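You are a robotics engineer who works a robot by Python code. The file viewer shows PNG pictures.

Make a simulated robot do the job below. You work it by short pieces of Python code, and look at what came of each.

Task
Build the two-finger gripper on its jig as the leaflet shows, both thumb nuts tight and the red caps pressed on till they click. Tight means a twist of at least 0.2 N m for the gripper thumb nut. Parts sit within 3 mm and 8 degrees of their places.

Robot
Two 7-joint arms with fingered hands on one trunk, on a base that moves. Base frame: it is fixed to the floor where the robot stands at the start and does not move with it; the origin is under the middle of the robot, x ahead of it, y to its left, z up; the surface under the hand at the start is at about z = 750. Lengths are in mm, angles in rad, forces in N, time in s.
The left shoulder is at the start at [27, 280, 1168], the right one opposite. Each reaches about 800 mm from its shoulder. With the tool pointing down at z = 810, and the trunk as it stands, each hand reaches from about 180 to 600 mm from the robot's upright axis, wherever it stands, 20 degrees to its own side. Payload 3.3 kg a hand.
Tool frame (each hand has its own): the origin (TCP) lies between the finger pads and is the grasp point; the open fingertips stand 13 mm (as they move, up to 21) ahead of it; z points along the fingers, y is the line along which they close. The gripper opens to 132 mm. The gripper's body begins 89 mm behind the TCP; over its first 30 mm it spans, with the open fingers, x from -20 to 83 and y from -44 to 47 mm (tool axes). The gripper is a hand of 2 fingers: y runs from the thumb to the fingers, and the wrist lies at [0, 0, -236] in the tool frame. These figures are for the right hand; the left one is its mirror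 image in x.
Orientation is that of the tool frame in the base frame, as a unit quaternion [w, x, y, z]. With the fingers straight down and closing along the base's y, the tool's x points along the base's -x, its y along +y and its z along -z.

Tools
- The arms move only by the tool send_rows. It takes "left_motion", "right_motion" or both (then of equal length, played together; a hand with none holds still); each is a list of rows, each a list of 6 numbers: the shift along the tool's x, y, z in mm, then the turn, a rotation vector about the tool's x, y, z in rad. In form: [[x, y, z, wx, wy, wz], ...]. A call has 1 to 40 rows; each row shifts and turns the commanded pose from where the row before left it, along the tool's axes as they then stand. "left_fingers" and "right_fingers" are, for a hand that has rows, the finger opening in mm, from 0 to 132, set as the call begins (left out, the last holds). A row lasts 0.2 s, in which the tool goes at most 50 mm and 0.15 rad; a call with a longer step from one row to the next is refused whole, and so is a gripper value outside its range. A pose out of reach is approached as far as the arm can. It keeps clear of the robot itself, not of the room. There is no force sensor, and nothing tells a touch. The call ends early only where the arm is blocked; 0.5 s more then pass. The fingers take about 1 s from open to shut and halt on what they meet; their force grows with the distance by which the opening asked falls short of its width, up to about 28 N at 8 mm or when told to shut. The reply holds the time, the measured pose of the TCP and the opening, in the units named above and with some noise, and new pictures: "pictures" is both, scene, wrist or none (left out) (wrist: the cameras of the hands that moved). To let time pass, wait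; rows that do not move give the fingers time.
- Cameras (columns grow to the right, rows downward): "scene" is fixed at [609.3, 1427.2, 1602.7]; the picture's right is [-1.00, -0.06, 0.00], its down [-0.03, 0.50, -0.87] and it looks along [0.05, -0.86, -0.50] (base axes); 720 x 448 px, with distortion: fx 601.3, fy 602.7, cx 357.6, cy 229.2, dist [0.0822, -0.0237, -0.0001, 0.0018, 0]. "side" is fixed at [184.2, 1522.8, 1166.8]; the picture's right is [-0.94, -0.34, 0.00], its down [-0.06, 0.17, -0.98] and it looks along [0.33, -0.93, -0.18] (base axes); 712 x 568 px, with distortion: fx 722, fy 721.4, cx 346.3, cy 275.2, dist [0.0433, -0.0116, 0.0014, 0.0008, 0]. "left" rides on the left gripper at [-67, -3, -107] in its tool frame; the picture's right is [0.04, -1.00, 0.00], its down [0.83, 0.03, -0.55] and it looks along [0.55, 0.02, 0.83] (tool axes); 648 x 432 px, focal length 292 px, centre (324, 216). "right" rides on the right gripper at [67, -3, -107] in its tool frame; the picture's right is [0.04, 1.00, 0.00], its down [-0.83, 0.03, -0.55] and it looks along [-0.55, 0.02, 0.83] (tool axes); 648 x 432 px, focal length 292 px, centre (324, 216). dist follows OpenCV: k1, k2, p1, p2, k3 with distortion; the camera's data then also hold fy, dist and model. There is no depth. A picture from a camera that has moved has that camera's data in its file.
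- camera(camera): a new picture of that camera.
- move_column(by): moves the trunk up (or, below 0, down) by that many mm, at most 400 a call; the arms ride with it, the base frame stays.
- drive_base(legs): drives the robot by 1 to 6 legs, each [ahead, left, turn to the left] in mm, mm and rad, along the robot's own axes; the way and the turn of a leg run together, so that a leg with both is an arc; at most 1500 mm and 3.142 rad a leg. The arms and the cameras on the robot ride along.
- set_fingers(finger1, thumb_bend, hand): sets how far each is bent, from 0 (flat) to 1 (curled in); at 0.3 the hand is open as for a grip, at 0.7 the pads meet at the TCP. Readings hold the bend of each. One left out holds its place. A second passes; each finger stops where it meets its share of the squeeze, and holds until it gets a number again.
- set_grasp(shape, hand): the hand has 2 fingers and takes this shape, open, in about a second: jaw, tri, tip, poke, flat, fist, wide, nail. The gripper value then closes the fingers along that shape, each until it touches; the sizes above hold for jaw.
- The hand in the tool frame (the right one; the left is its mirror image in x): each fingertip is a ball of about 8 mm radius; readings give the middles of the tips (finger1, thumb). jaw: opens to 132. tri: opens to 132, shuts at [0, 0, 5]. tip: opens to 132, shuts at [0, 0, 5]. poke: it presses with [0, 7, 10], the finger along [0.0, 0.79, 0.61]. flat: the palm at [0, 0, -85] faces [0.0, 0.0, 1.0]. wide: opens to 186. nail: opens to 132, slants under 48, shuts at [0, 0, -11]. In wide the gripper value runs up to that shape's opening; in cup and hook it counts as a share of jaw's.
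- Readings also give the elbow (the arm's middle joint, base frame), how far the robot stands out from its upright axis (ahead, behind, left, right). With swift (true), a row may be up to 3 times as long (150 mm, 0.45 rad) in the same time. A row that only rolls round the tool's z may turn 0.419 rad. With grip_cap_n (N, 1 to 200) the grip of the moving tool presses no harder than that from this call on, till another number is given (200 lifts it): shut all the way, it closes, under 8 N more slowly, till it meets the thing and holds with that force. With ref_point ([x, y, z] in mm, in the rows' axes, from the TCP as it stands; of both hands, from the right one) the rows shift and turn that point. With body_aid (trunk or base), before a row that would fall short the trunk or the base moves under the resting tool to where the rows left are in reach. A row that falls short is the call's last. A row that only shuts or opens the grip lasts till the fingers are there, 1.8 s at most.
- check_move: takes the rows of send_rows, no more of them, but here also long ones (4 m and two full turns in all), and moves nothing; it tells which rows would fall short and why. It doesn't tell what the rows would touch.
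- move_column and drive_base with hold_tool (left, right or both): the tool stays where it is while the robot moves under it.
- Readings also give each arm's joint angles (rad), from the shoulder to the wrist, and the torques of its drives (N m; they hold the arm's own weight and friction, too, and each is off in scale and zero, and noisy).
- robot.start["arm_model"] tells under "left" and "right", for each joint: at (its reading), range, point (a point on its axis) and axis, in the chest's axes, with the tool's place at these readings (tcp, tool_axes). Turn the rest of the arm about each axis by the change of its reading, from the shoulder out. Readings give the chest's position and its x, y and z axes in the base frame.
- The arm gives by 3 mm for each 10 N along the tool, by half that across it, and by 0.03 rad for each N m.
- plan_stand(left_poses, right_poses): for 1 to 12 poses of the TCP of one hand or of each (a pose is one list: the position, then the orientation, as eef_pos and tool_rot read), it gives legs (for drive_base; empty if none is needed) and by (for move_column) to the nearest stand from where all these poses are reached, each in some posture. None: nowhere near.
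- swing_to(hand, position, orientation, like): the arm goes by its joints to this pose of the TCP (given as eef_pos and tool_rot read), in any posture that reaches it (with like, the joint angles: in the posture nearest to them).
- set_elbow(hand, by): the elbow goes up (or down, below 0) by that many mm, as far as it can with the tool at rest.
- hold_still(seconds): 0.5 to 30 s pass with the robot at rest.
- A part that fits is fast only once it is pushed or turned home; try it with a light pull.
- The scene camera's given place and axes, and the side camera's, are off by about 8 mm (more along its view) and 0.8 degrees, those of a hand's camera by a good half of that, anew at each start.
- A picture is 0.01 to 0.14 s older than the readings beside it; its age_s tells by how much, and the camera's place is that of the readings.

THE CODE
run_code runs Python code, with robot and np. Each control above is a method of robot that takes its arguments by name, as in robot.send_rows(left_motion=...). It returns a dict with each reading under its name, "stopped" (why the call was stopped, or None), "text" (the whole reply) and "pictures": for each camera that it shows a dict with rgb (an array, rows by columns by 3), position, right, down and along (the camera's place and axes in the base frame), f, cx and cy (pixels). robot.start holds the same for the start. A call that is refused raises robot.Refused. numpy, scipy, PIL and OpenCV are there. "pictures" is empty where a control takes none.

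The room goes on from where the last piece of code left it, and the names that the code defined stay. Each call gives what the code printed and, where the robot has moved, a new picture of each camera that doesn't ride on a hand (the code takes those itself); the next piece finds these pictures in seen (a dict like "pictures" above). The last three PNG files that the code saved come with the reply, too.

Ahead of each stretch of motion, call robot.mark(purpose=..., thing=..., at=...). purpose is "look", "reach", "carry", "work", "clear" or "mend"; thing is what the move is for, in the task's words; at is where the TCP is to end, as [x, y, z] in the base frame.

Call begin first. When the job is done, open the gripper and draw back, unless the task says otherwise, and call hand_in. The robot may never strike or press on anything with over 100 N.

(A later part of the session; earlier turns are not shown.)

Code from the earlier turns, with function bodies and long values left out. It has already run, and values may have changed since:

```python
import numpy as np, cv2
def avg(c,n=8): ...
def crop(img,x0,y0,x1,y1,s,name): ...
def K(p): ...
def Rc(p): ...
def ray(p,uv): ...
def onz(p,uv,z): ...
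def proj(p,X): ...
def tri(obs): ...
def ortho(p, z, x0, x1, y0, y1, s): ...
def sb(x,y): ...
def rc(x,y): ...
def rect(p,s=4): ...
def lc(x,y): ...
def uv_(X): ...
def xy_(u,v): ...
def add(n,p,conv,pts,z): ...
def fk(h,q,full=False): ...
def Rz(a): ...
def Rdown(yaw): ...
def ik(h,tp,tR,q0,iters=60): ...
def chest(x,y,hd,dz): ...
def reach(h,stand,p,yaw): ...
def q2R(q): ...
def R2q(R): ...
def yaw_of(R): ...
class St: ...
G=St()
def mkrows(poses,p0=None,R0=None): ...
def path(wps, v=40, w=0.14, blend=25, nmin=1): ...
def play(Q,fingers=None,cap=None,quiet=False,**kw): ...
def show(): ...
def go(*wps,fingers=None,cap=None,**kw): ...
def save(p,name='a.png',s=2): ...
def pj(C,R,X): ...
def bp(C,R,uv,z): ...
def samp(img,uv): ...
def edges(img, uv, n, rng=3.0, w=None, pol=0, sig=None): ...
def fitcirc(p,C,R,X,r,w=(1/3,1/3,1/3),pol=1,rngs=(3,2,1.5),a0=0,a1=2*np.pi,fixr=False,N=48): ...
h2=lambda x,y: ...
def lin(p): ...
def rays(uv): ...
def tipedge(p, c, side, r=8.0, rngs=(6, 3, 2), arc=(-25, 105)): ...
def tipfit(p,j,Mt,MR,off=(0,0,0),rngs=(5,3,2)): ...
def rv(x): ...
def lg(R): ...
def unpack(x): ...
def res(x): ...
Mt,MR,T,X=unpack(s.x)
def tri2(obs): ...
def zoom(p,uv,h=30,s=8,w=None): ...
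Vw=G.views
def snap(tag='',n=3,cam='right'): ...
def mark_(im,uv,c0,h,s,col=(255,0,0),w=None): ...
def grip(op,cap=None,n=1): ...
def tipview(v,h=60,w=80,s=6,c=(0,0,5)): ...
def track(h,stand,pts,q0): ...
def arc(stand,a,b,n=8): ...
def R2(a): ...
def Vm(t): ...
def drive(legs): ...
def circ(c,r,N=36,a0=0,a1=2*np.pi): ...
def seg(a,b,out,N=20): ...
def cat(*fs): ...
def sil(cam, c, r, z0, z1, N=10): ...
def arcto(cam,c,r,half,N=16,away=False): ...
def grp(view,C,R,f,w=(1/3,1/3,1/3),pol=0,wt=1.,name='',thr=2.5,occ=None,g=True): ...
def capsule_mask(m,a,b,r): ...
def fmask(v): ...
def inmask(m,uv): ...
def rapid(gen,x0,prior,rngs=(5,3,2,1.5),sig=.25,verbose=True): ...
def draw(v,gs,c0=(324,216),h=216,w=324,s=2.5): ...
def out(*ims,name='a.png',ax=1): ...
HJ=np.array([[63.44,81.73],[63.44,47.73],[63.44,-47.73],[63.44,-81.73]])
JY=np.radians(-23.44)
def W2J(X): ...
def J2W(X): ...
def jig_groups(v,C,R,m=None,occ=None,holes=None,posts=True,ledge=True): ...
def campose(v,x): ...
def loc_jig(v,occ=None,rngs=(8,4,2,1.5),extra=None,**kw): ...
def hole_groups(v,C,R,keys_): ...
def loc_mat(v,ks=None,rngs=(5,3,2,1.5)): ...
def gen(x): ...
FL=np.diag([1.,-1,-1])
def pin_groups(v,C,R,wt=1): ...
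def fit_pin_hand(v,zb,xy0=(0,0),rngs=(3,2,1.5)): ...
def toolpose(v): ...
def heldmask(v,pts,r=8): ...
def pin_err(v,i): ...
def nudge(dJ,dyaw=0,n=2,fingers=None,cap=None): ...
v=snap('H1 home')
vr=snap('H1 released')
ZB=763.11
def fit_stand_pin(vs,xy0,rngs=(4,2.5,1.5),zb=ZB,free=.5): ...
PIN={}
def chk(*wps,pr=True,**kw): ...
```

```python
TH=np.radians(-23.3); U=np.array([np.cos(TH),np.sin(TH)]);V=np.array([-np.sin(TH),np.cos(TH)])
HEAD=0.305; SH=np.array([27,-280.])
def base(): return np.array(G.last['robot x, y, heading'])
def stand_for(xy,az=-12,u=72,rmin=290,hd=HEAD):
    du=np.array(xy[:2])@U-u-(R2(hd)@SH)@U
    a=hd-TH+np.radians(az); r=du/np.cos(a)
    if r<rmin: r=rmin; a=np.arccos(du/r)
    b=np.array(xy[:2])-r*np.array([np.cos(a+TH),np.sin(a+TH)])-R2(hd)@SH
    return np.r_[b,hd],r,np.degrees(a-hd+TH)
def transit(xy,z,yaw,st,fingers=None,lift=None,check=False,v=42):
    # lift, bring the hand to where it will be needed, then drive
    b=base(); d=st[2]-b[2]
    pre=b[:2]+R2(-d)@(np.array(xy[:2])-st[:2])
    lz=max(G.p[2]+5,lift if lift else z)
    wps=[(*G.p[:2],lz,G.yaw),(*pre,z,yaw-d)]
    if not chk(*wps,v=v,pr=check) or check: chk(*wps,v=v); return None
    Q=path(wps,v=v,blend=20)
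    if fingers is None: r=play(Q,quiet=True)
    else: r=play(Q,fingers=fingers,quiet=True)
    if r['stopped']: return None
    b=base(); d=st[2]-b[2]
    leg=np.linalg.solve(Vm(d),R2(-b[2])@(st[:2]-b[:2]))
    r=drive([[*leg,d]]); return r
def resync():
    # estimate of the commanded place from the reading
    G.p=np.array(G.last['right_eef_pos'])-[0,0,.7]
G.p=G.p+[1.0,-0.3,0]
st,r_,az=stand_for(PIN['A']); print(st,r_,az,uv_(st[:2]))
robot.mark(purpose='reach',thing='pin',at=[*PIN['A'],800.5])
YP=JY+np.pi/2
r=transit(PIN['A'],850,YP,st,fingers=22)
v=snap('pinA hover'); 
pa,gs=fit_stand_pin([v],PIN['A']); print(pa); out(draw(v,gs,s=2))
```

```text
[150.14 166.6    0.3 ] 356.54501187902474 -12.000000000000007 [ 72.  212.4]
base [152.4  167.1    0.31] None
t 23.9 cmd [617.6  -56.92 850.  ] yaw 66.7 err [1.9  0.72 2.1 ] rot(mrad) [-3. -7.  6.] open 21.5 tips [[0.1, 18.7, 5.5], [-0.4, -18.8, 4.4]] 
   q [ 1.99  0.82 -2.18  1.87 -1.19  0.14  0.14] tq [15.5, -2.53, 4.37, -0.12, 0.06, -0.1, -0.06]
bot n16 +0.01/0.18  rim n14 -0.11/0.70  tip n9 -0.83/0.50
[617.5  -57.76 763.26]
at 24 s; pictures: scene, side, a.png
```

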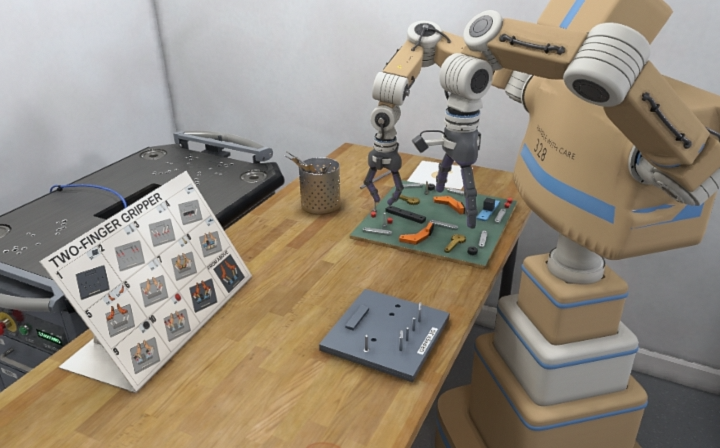

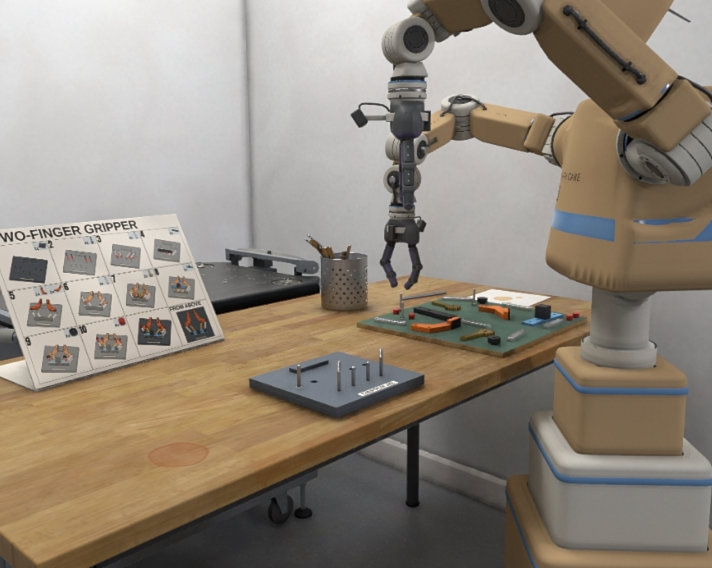

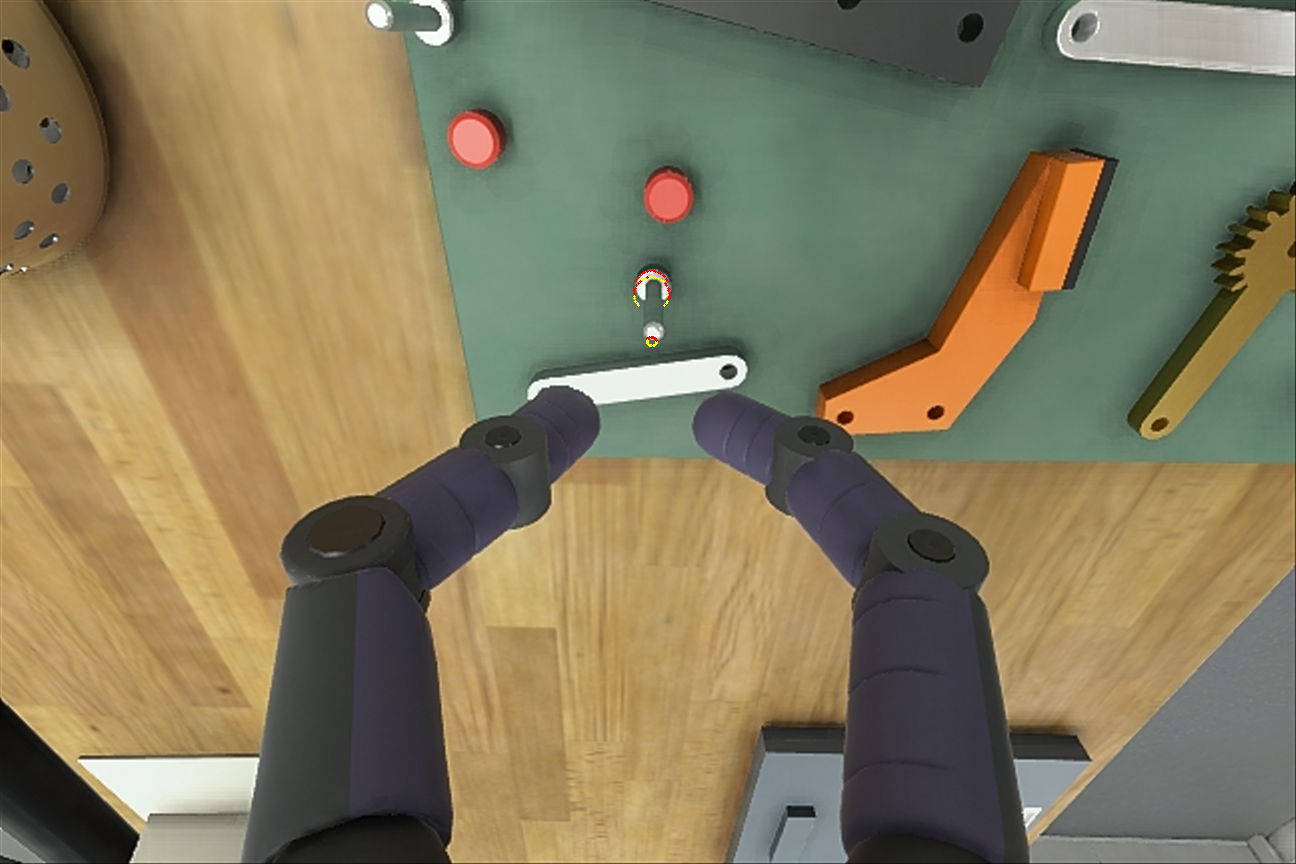

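```python
def grads(v):
    if 'gr' not in v:
        im=cv2.GaussianBlur(v['rgb'].astype(np.float32),(0,0),1.0)
        v['gr']=(cv2.Sobel(im,cv2.CV_32F,1,0,ksize=3)/8,cv2.Sobel(im,cv2.CV_32F,0,1,ksize=3)/8)
    return v['gr']
def score(gs):
    s=0
    for g in gs:
        gx,gy=grads(g['v']); uv=g['uv']; u=np.clip(uv[:,0].round().astype(int),0,647); w=np.clip(uv[:,1].round().astype(int),0,431)
        d=gx[w,u]*g['n'][:,:1]+gy[w,u]*g['n'][:,1:]
        m=np.linalg.norm(d,axis=1)/1.73 if g['w'] is None else (d@np.array(g['w'],float))
        m=np.abs(m) if g['pol']==0 else m*g['pol']
        ok=g['front']&(fmask(g['v'])[w,u]==0)&(uv[:,0]>1)&(uv[:,0]<646)&(uv[:,1]>1)&(uv[:,1]<430)
        if g['occ'] is not None: ok&=g['occ'][w,u]==0
        s+=g['wt']*(np.tanh(m/25)*ok).sum()
    return s
def coarse(gen,x0,idx,span,step):
    import itertools
    best=(-1e9,None); x0=np.array(x0,float)
    for d in itertools.product(*[np.arange(-a,a+1e-6,b) for a,b in zip(span,step)]):
        x=x0.copy(); x[list(idx)]+=d; s=score(gen(x))
        if s>best[0]: best=(s,x)
    return best[1]
def fit_stand_pin(vs,xy0,rngs=(2,1.5,1.2),zb=ZB,free=1.,span=6):
    def gen(x):
        gs=[]
        for v in vs: gs+=pin_groups(v,v['C']-np.r_[x[:2],zb+x[2]],v['Rw'])
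        return gs
    x1=coarse(gen,[*xy0,0],(0,1),(span,span),(.6,.6))
    x,sd,gs=rapid(gen,x1,lambda x:np.r_[(x[:2]-x1[:2])/5,x[2]/free],rngs); return np.r_[x[:2],zb+x[2]],gs
def loc_mat(v,ks=None,rngs=(3,2,1.5),span=6):
    v['C0'],v['R0']=v['C'].copy(),v['Rw'].copy()
    ks=[g['name'] for g in hole_groups(v,v['C'],v['Rw'],ks or [k for k in X if k not in G.gone])]
    def gen(x):
        C,R=campose(v,x); return [grp(v,C,R,circ(X[k],3.25,24),pol=1,name=k) for k in ks]
    x1=coarse(gen,np.zeros(6),(0,1),(span,span),(1,1))
    x,sd,gs=rapid(gen,x1,lambda x:np.r_[x[:2]/4,x[2]/1,x[3:]/4],rngs); v['C'],v['Rw']=campose(v,x)
    tR=v['Rw']@G.MR.T; v['tW']=v['C']-tR@G.Mt
    print('mat fit d',x,'sd',sd,'\n  tool-cmd',v['tW']-v['cp'],(1000*lg(tR@v['cR'].T)).round(1)); return gs
G.gone=set()
def tool(v): tR=v['Rw']@G.MR.T; return v['C']-tR@G.Mt,tR
gm=loc_mat(v)
pa,gs=fit_stand_pin([v],PIN['A']); print(pa,tool(v)[0]); out(draw(v,gs+gm,s=2),draw(v,gs,pj(v['C'],v['Rw'],pa+[0,0,20]),36,20,12))
```

```text
B1 n24 -0.05/0.13  F1a n24 -0.08/0.20  F1b n1 +0.17/0.00  G1b n24 -0.09/0.10  L1a n24 +0.09/0.44  L3b n24 +0.01/0.21
mat fit d [-1.27  0.75 -0.07  1.52 -4.   -4.36] sd [0.25 0.2  0.15 0.97 1.03 0.46] 
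  tool-cmd [1.31 1.63 2.52] [-1.  -9.2  0.1]
bot n16 -0.02/0.20  rim n10 -0.01/0.49  tip n9 -0.54/0.45
[617.33 -56.92 763.66] [618.91 -55.29 852.52]
at 24 s; pictures: a.png
```

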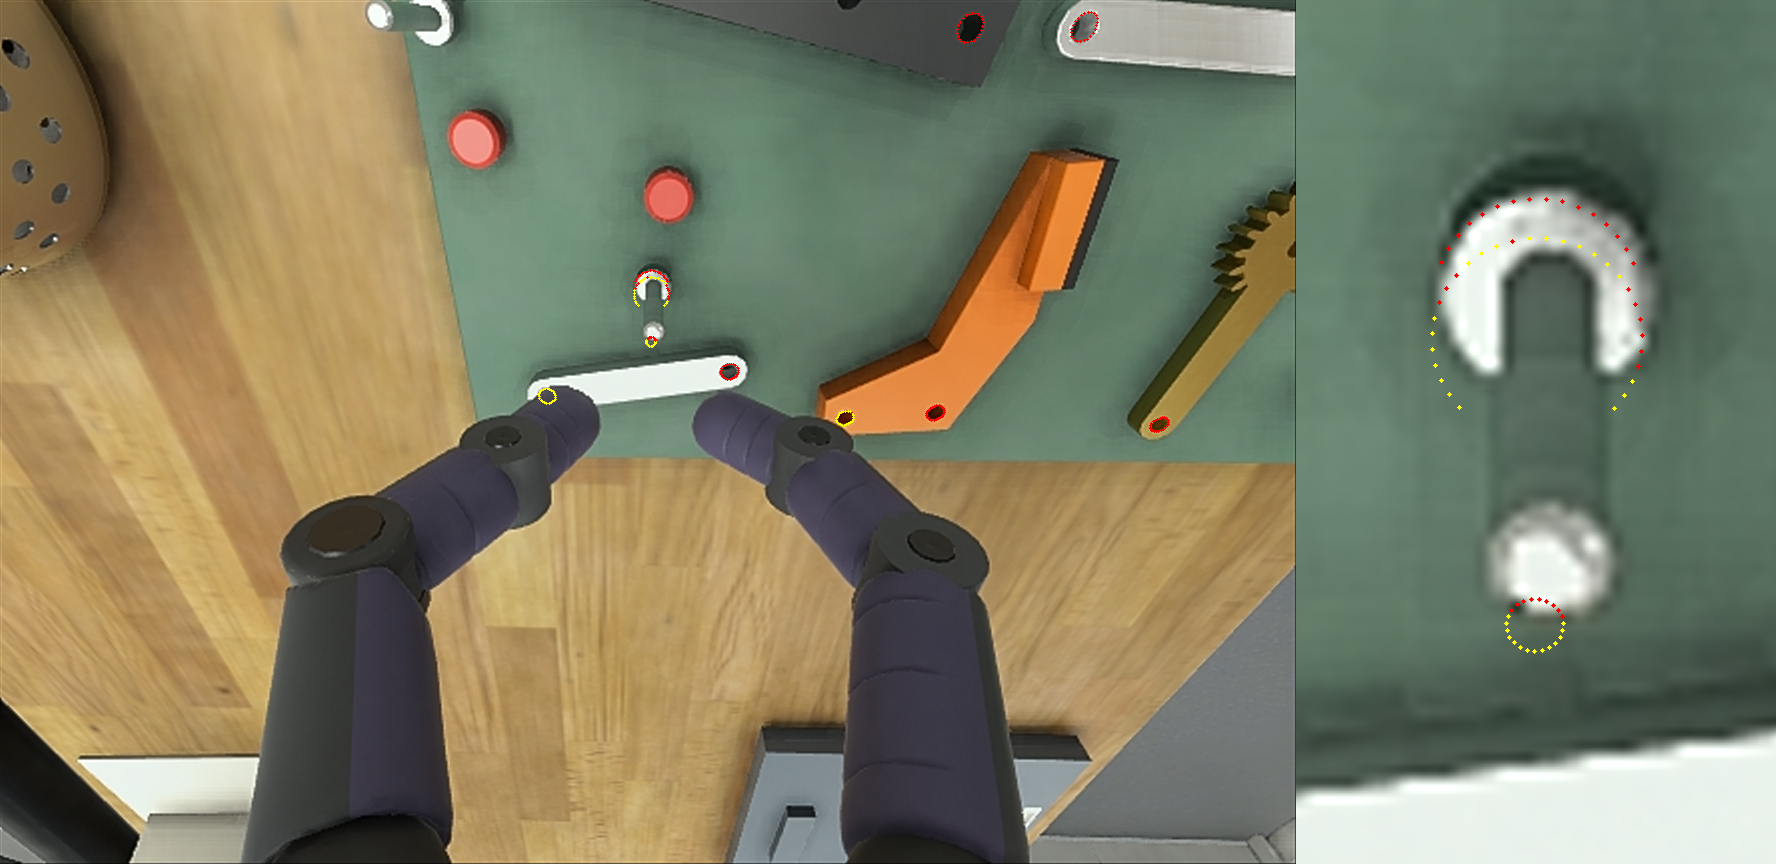

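```python
def gen(x):
    return [grp(v_,v_['C']-[374.26,-123.08,763.11],v_['Rw'],arcto(v_['C']-[374.26,-123.08,763.11],np.array([0,0,x[0]]),x[1],1.6,16),pol=-1,name='cap',g=False) for v_ in (Vw[2],Vw[3],Vw[4])]
print(rapid(gen,[41,2.9],lambda x:(x-[41,2.9])/3,(2,1.5))[:2])
def pin_groups(v,C,R,wt=1,bot=1):
    gs=[grp(v,C,R,arcto(C,np.array([0,0,6.65]),6.0,2.3,30),pol=-1,wt=.7*wt,name='rim'),
        grp(v,C,R,arcto(C,np.array([0,0,41.3]),2.8,1.7,18),pol=-1,wt=.6*wt,name='cap',g=False)]
    if bot is not None: gs.append(grp(v,C,R,arcto(C,np.zeros(3),6.0,1.2),(0,1,0),bot,.6*wt,name='bot',thr=1.5))
    return gs
pa,gs=fit_stand_pin([v],PIN['A']); print(pa,tool(v)[0]); out(draw(v,gs,pj(v['C'],v['Rw'],pa+[0,0,20]),36,20,12))
```

```text
cap n46 +0.00/0.35
(array([41.64,  2.16]), array([0.13, 0.05]))
rim n27 -0.25/0.27  cap n17 -0.20/0.24  bot n16 +0.17/0.13
[615.77 -59.02 763.88] [618.91 -55.29 852.52]
at 24 s; pictures: a.png
```

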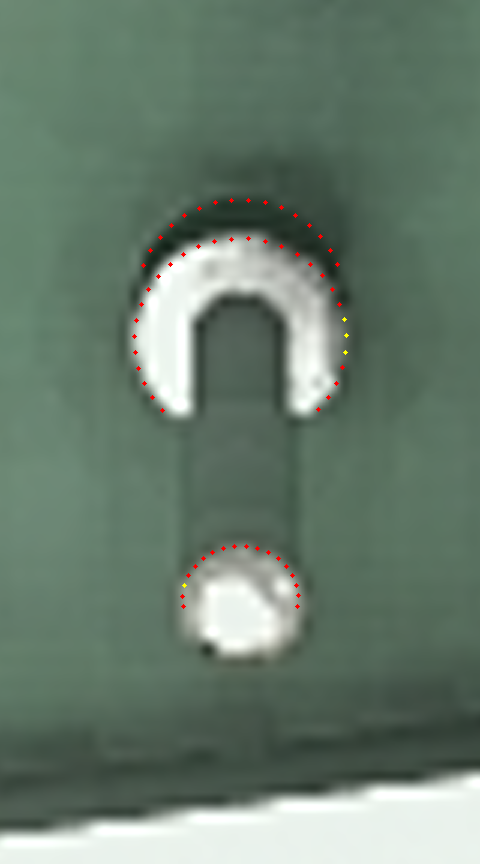

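```python
def descend_to(v,tw,yaw=None,lead=18,vel=22,fingers=None):
    # tw: where the true TCP shall be
    t=G.p+(np.array(tw,float)-tool(v)[0]); yaw=G.yaw if yaw is None else yaw
    return go((*(t+[0,0,lead]),yaw),(*t,yaw),v=vel,blend=10,fingers=fingers)
def pin_target(pa): return np.r_[pa[:2],800.5]-G.R@[0,.5,0]
def pin_at(tag,xy):
    v=snap(tag); pa,gs=fit_stand_pin([v],xy,span=3); tp,tR=tool(v); o=tR.T@(pa-tp); print('pin in tool',o)
    out(draw(v,gs,pj(G.Mt,G.MR,[0,0,18]),45,50,8)); return v,o
descend_to(v,pin_target(pa)); v,o=pin_at('pinA at',pa[:2])
```

```text
t 25.2 cmd [614.92 -60.85 797.98] yaw 66.7 err [2.78 2.05 3.42] rot(mrad) [-3. -7.  6.] open 21.5 tips [[0.1, 18.7, 5.5], [-0.4, -18.8, 4.4]] 
   q [ 1.85  0.82 -2.2   1.83 -1.09  0.04  0.11] tq [16.2, -2.05, 4.05, 0.75, 0.06, -0.12, 0.05]
rim n26 -0.31/0.36  cap n18 -0.22/0.25  bot n15 +0.10/0.23
pin in tool [ 2.05  1.14 35.56]
at 25 s; pictures: scene, side, a.png
```

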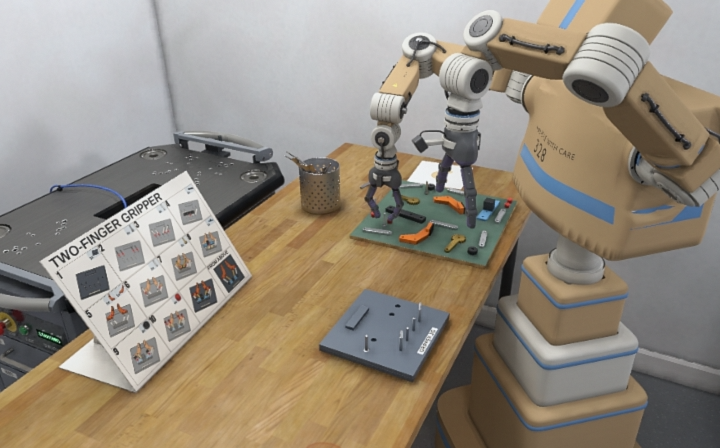

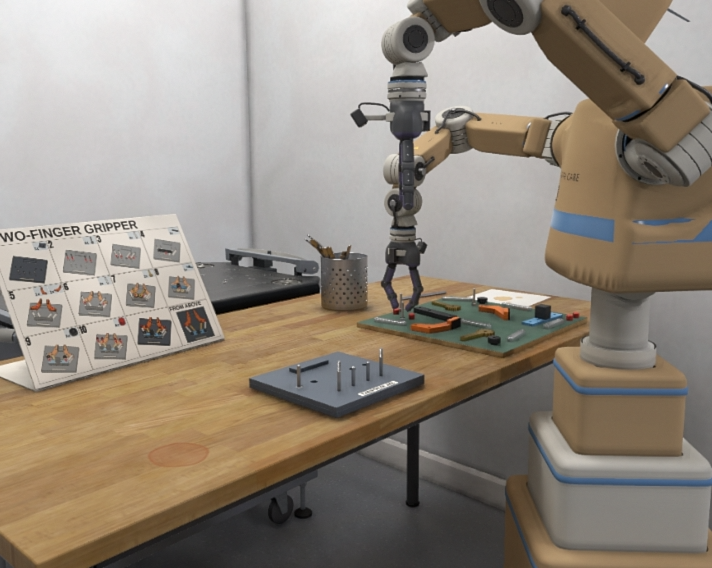

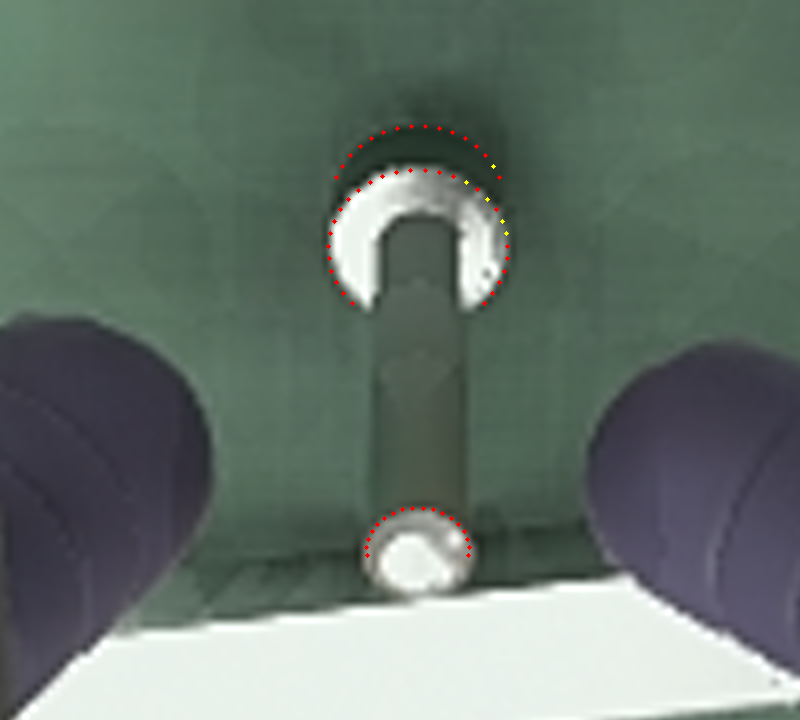

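```python
def pin_look(v,xy,span=3):
    gm=loc_mat(v,span=3); pa,gs=fit_stand_pin([v],xy,span=span,free=.05); tp,tR=tool(v); o=tR.T@(pa-tp); print('pin',pa,'in tool',o)
    out(draw(v,gs+gm,s=2),draw(v,gs,pj(v['C'],v['Rw'],pa+[0,0,20]),43.2,25,10)); return pa,o
pa,o=pin_look(v,pa[:2])
```

```text
B1 n24 -0.01/0.09  F1a n4 +0.02/0.02  G1b n24 -0.07/0.06  L3b n24 +0.16/0.24
mat fit d [-0.55  0.89 -0.29 -2.48 -1.99 -2.84] sd [0.21 0.11 0.32 0.77 1.76 0.56] 
  tool-cmd [2.38 2.55 3.18] [-5.  -7.2  1.1]
rim n25 -0.20/0.24  cap n13 -0.81/0.69  bot n15 +0.17/0.20
pin [616.08 -58.85 763.11] in tool [ 0.92  1.24 38.04]
at 25 s; pictures: a.png
```

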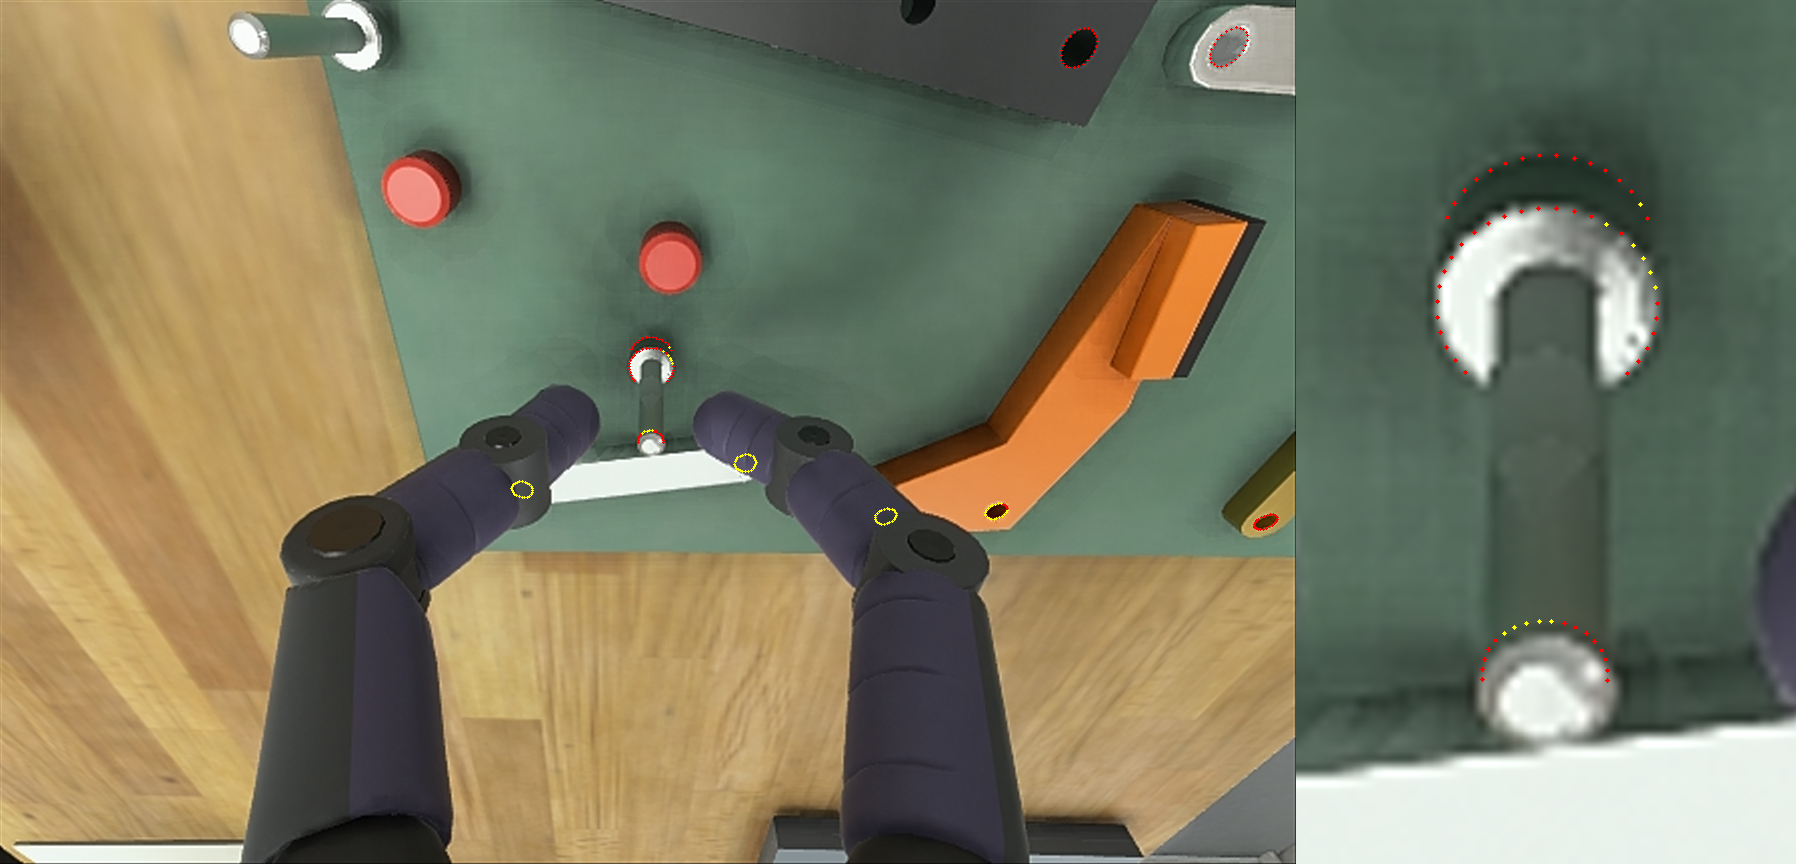

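```python
def pin_groups(v,C,R,wt=1,bot=1):
    gs=[grp(v,C,R,arcto(C,np.array([0,0,6.65]),5.9,2.3,30),pol=-1,wt=.7*wt,name='rim'),
        grp(v,C,R,arcto(C,np.array([0,0,42.3]),2.8,1.7,18),pol=-1,wt=.5*wt,name='cap',g=False)]
    if bot is not None: gs.append(grp(v,C,R,arcto(C,np.zeros(3),6.0,1.2),(0,1,0) if bot else None,bot,.6*wt,name='bot',thr=1.5))
    return gs
def fit_pin_hand(v,zb,xy0=(0,0),rngs=(2,1.5),bot=0):
    v2=dict(v); v2['fm']=np.zeros((432,648),np.uint8)
    def pose(x): # x: head xy, z, tip xy
        d=np.array([x[3]-x[0],x[4]-x[1],-43.85]); d/=np.linalg.norm(d); a=np.cross([0,0,-1],d)
        return x[:3],rv(a)@FL
    def gen(x,b=bot):
        o,Ro=pose(x); return pin_groups(v2,Ro.T@(G.Mt-o),Ro.T@G.MR,bot=b)
    x1=coarse(lambda x:gen(x,None)[:1],[*xy0,zb,.5,.5],(0,1),(3,3),(.5,.5))
    x1=coarse(lambda x:gen(x,None)[1:],x1,(3,4),(1.5,1.5),(.5,.5))
    x,sd,gs=rapid(gen,x1,lambda x:np.r_[x[:2]/3,(x[2]-zb)/.1,x[3:]/2],rngs)
    o,Ro=pose(x); print('pin in hand bot',o,'tip',o+Ro[:,2]*43.85)
    for g in gs: g['v']=v
    v['pin']=(o,Ro); v['pgs']=gs; return o,Ro
def close_with(dtool,op=0,cap=7):
    t=np.r_[G.p+G.R@np.array(dtool,float),G.yaw]
    if np.linalg.norm(dtool)>.45: play([t],quiet=True)
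    return grip(op,cap)
G.zb=o[2]
close_with([o[0],o[1]-.5,0]); va=snap('pinA gripped')
if G.last['right_opening']<6:
    o,Ro=fit_pin_hand(va,G.zb); G.pxy=o[:2]
    tgt=J2W(np.r_[HJ[1],0]); st,r_,az=stand_for(tgt,az=18,rmin=310); print(st,r_,az)
    robot.mark(purpose='carry',thing='pin',at=(tgt+[0,0,31]).tolist())
    r=transit(tgt,875,YP,st)
    v=snap('H2 high'); G.holes=[1,2,3]
    o,Ro=fit_pin_hand(v,G.zb,G.pxy); gs=loc_jig(v,occ=heldmask(v,[(o,o+Ro[:,2]*44)],7.5))
    out(draw(v,gs+v['pgs'],s=2.),draw(v,gs+v['pgs'],pj(G.Mt,G.MR,[0,0,25]),43.2,30,10))
```

```text
t 27.0 cmd [613.88 -61.4  797.98] yaw 66.7 err [2.72 0.5  3.32] rot(mrad) [-3. -7.  6.] open 2.5 tips [[-0.7, 10.2, 4.6], [-0.4, -8.3, 5.8]] 
   q [ 1.85  0.82 -2.2   1.83 -1.09  0.04  0.11] tq [15.58, -1.96, 4.39, 0.22, 0.01, -0.08, 0.08]
rim n25 +0.07/0.11  cap n14 -0.15/0.40  bot n15 -0.07/0.10
pin in hand bot [-0.35  0.85 38.03] tip [-1.    1.35 -5.81]
[288.98 488.97   0.3 ] 310 23.491609979377902
base [289.1 488.3   0.3] None
t 31.9 cmd [632.96 432.23 875.  ] yaw 66.5 err [-0.86  2.47  0.9 ] rot(mrad) [-7. -7. -3.] open 2.0 tips [[-0.7, 10.2, 4.6], [-0.4, -8.3, 5.8]] 
   q [ 1.93  0.31 -1.9   2.13 -1.23  0.14  0.94] tq [15.57, -0.95, 4.25, -0.27, -0.02, -0.05, 0.08]
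rim n23 +0.06/0.31  cap n18 -0.20/0.63  bot n16 -0.26/0.16
pin in hand bot [-0.39  1.23 38.05] tip [-1.32  2.01 -5.79]
e-x n34 -0.02/0.10  e+x n32 -0.02/0.10  e+y n13 -0.02/0.19  H1 n32 -0.07/0.11  lab n24 -0.05/0.22  post n44 +0.03/0.10
jig fit d [-0.73 -1.21  0.96  3.33 -0.89 -0.12] sd [0.28 0.27 0.1  1.23 1.01 0.67] 
  tcpJ [ 61.44  48.34 107.29] tool-cmd [-1.66  2.37  2.29] [-2.6 -7.3 -2.1]
at 32 s; pictures: scene, side, a.png
```

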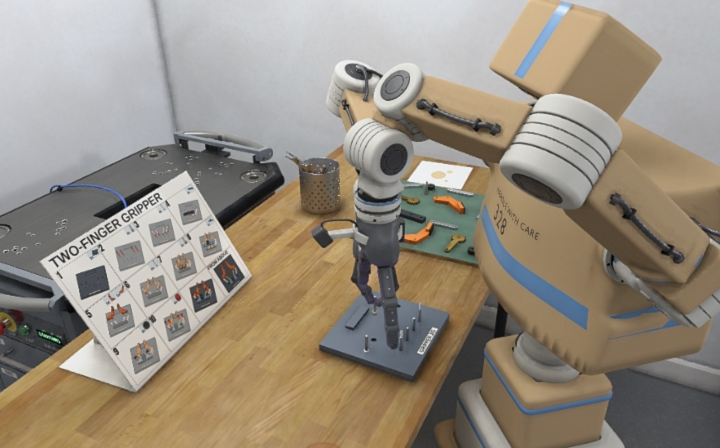

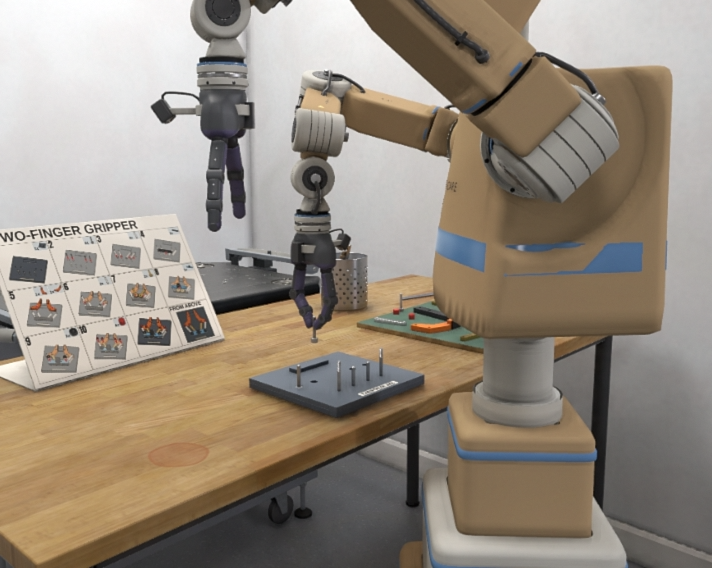

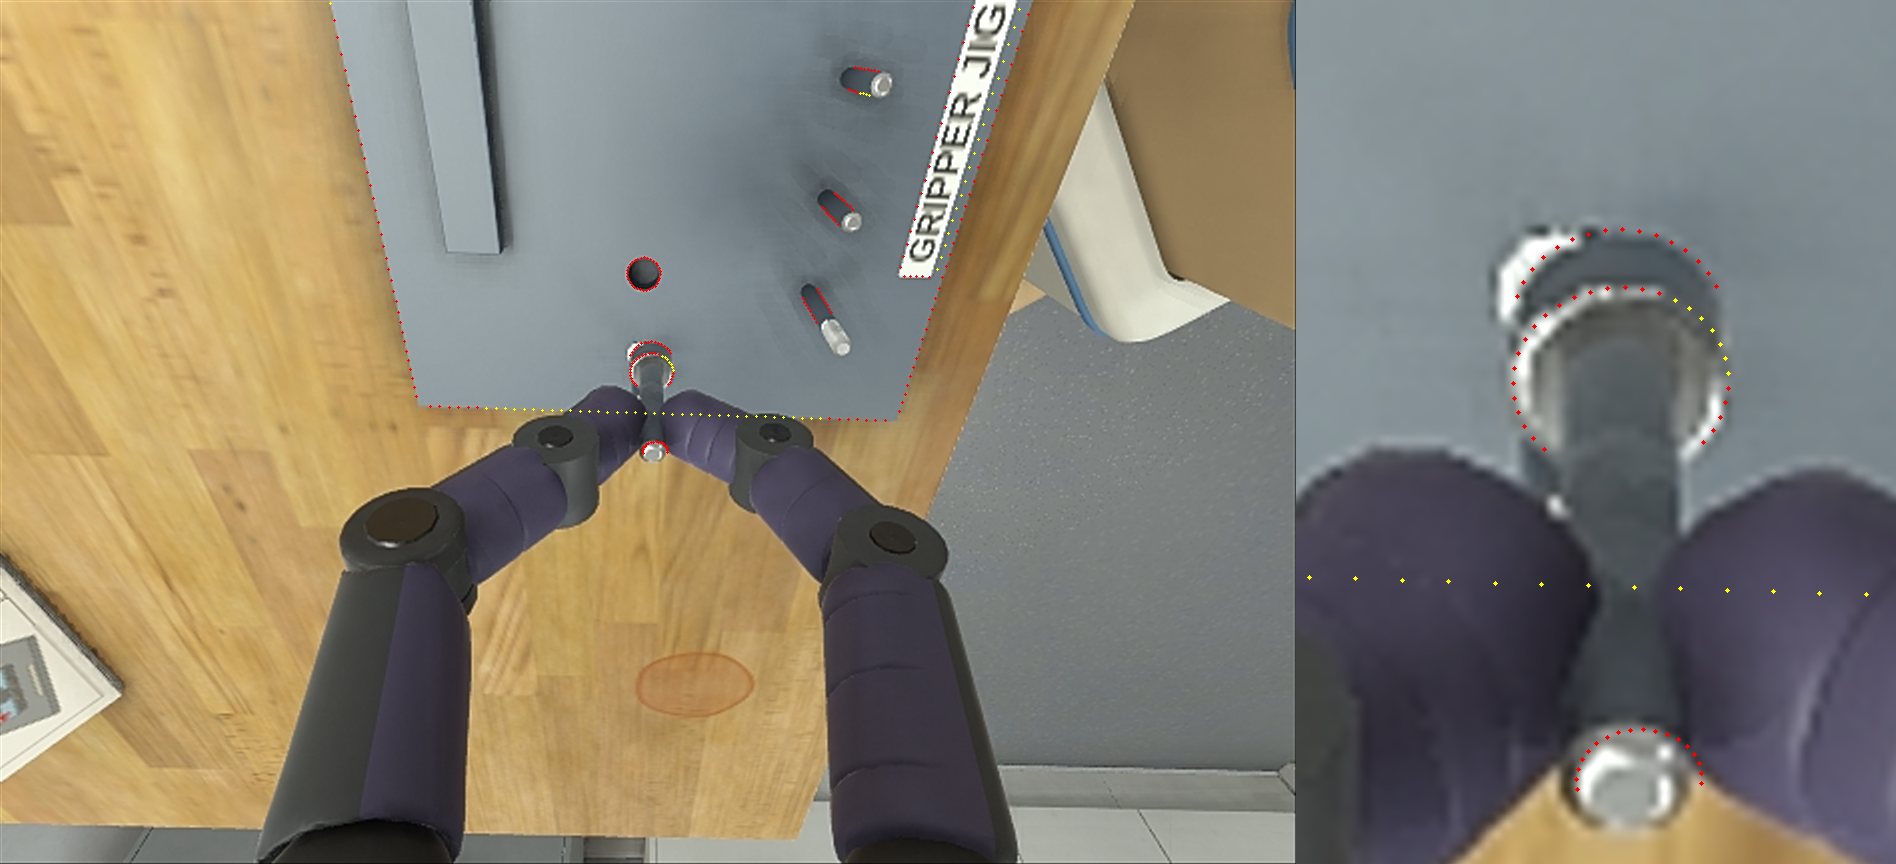

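```python
def head_err(v,i): o,Ro=v['pin']; return v['tJ']+v['tRJ']@o-np.r_[HJ[i],0]
def descendJ(d,dyaw=0,lead=15,vel=22):
    t=G.p+Rz(JY)@np.array(d,float); y=G.yaw+dyaw
    return go((*(t+[0,0,lead]),y),(*t,y),v=vel,blend=10)
def pin_err(v,i,bot=0):
    o,Ro=fit_pin_hand(v,G.zb,G.pxy,bot=bot); G.pxy=o[:2]
    gs=loc_jig(v,occ=heldmask(v,[(o,o+Ro[:,2]*44)],7.0))
    e=head_err(v,i); ax=v['tRJ']@Ro[:,2]
    print('HEAD - socket',e,'lean of tip',ax[:2]*44)
    out(draw(v,gs+v['pgs'],s=2.),draw(v,gs+v['pgs'],pj(G.Mt,G.MR,[0,0,25]),43.2,30,10))
    return e,ax[:2]*44
e=head_err(v,1); print(e); G.pxy=v['pin'][0][:2]
descendJ(-e+[0,0,3.0]); v=snap('H2 low'); e,lean=pin_err(v,1)
```

```text
[-2.94  1.02 69.24]
t 33.3 cmd [635.24 430.13 808.76] yaw 66.5 err [-0.64  2.37  1.34] rot(mrad) [-7. -7. -3.] open 2.0 tips [[-0.7, 10.2, 4.6], [-0.4, -8.3, 5.8]] 
   q [ 1.76  0.29 -1.99  2.04 -1.18 -0.04  0.86] tq [16.35, -1.11, 4.27, 0.79, 0.03, -0.11, 0.06]
rim n30 -0.10/0.18  cap n18 -0.05/0.14  bot n14 +0.92/0.79
pin in hand bot [ 0.    1.26 38.04] tip [-1.7   2.03 -5.77]
e-x n33 -0.05/0.13  e+x n28 +0.01/0.07  e+y n9 +0.03/0.14  lab n23 -0.16/0.29  post n41 -0.03/0.11
jig fit d [-0.39 -1.12  0.17  3.   -1.3   0.33] sd [0.22 0.16 0.06 0.84 0.98 0.68] 
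  tcpJ [65.08 47.01 40.73] tool-cmd [-1.13  1.81  1.96] [-3.2 -7.4 -2.3]
HEAD - socket [ 0.69 -0.72  2.68] lean of tip [-1.12  1.71]
at 33 s; pictures: scene, side, a.png
```

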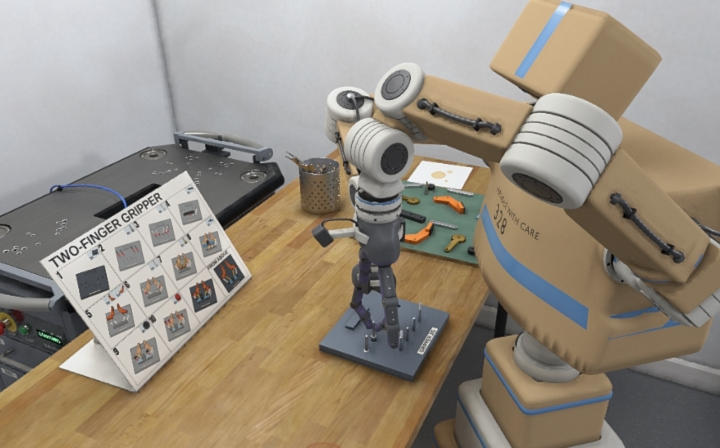

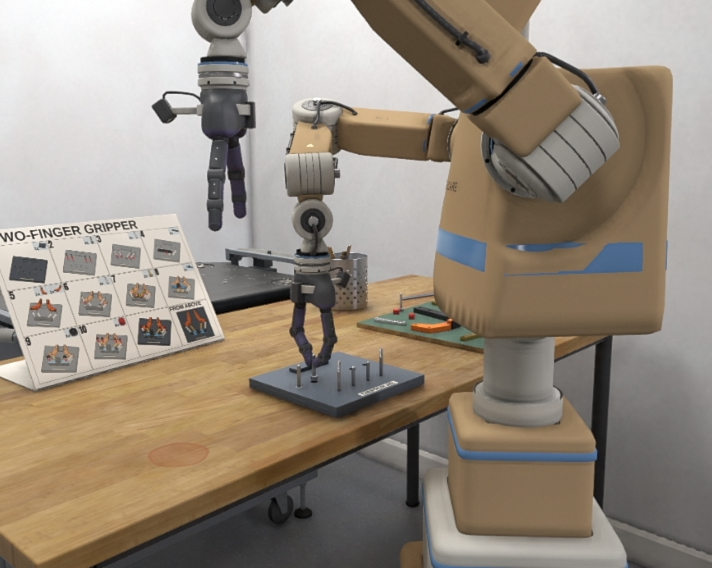

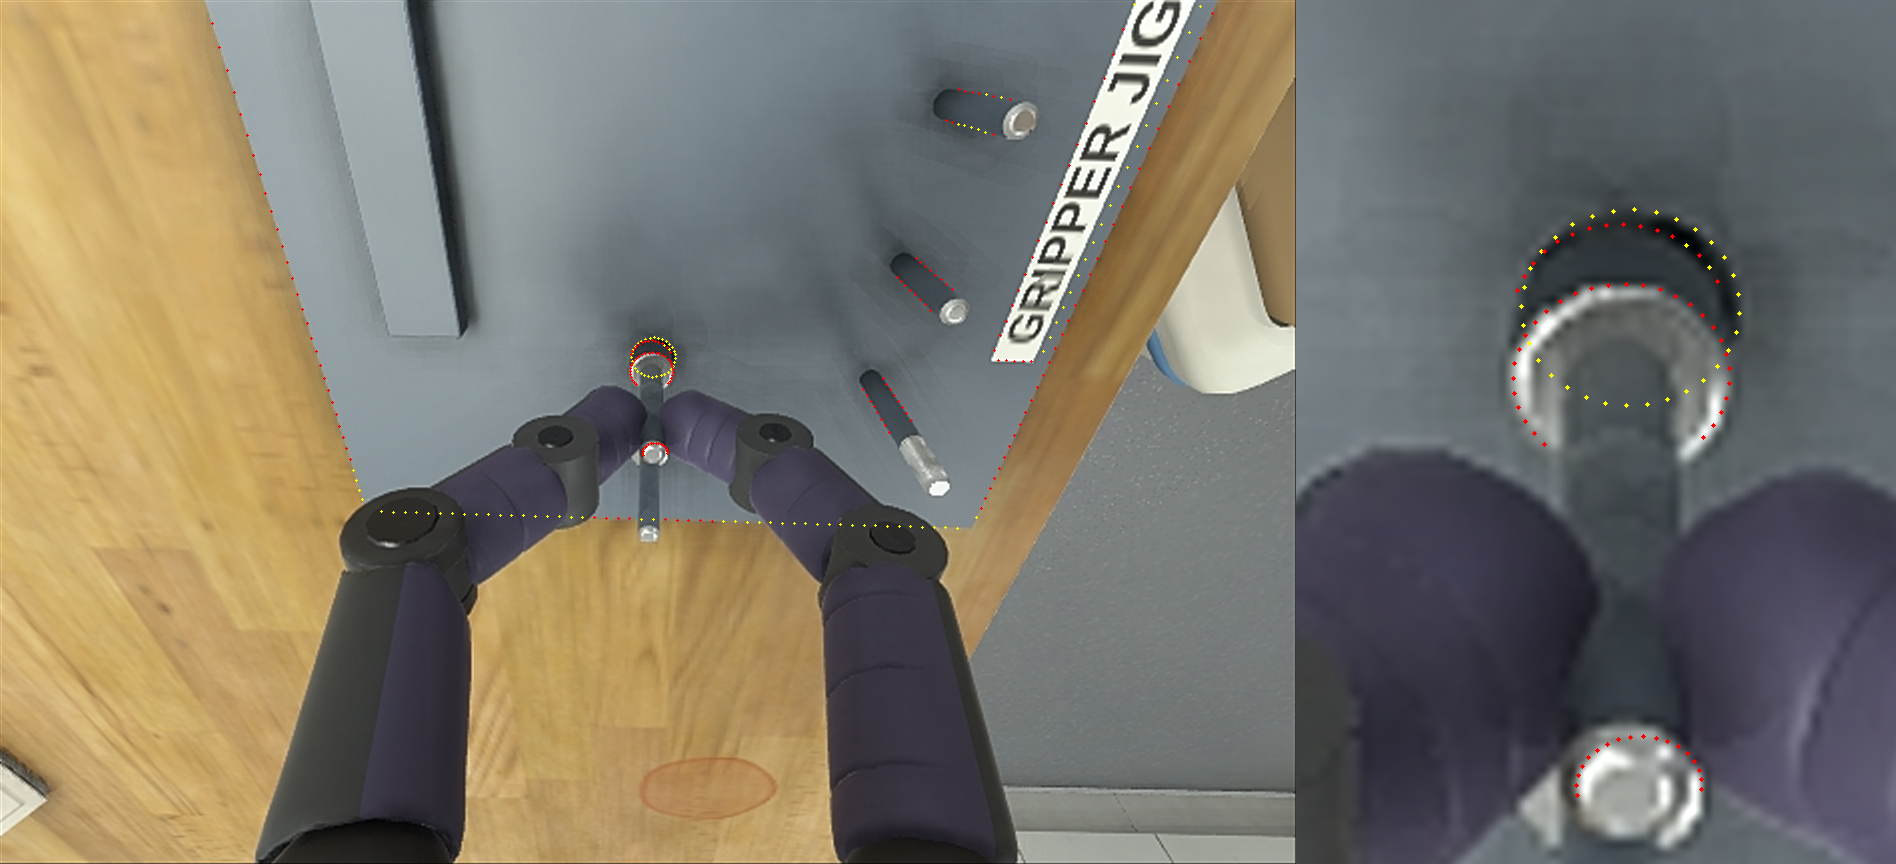

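```python
def enter(e,depth=2.5):
    s0=np.r_[G.p,G.yaw]; h=e[2]
    d1=np.r_[Rz(JY)@[-e[0],-e[1],-max(0,h-1.8)],0]; rest=(h+depth)+d1[2]
    return play([s0+d1,s0+d1+[0,0,-rest*.35,0],s0+d1+[0,0,-rest,0]])
enter(np.array([.69,-.33,2.68]))
v=snap('H2 enter'); e,lean=pin_err(v,1,bot=None)
```

```text
t 34.4 cmd [634.74 430.7  803.58] yaw 66.5 err [0.66 2.1  2.42] rot(mrad) [-7. -7. -3.] open 2.0 tips [[-0.7, 10.2, 4.6], [-0.4, -8.3, 5.8]] 
   q [ 1.75  0.28 -2.    2.04 -1.17 -0.05  0.86] tq [16.97, -0.4, 4.3, 1.14, -0.02, -0.09, 0.09]
rim n30 +0.06/0.27  cap n16 -0.10/0.43
pin in hand bot [-0.59  1.07 38.03] tip [-1.61  2.08 -5.79]
e-x n33 -0.02/0.15  e+x n28 +0.01/0.06  e+y n11 -0.07/0.11  lab n23 -0.27/0.16  post n44 -0.02/0.09
jig fit d [-1.96 -1.45 -0.2   3.35 -0.42  0.2 ] sd [0.2  0.14 0.06 0.78 0.88 0.67] 
  tcpJ [63.88 47.13 36.36] tool-cmd [-1.69  1.82  2.78] [-2.8 -7.1 -1.7]
HEAD - socket [-0.34  0.   -1.68] lean of tip [-1.34  1.01]
at 34 s; pictures: scene, side, a.png
```

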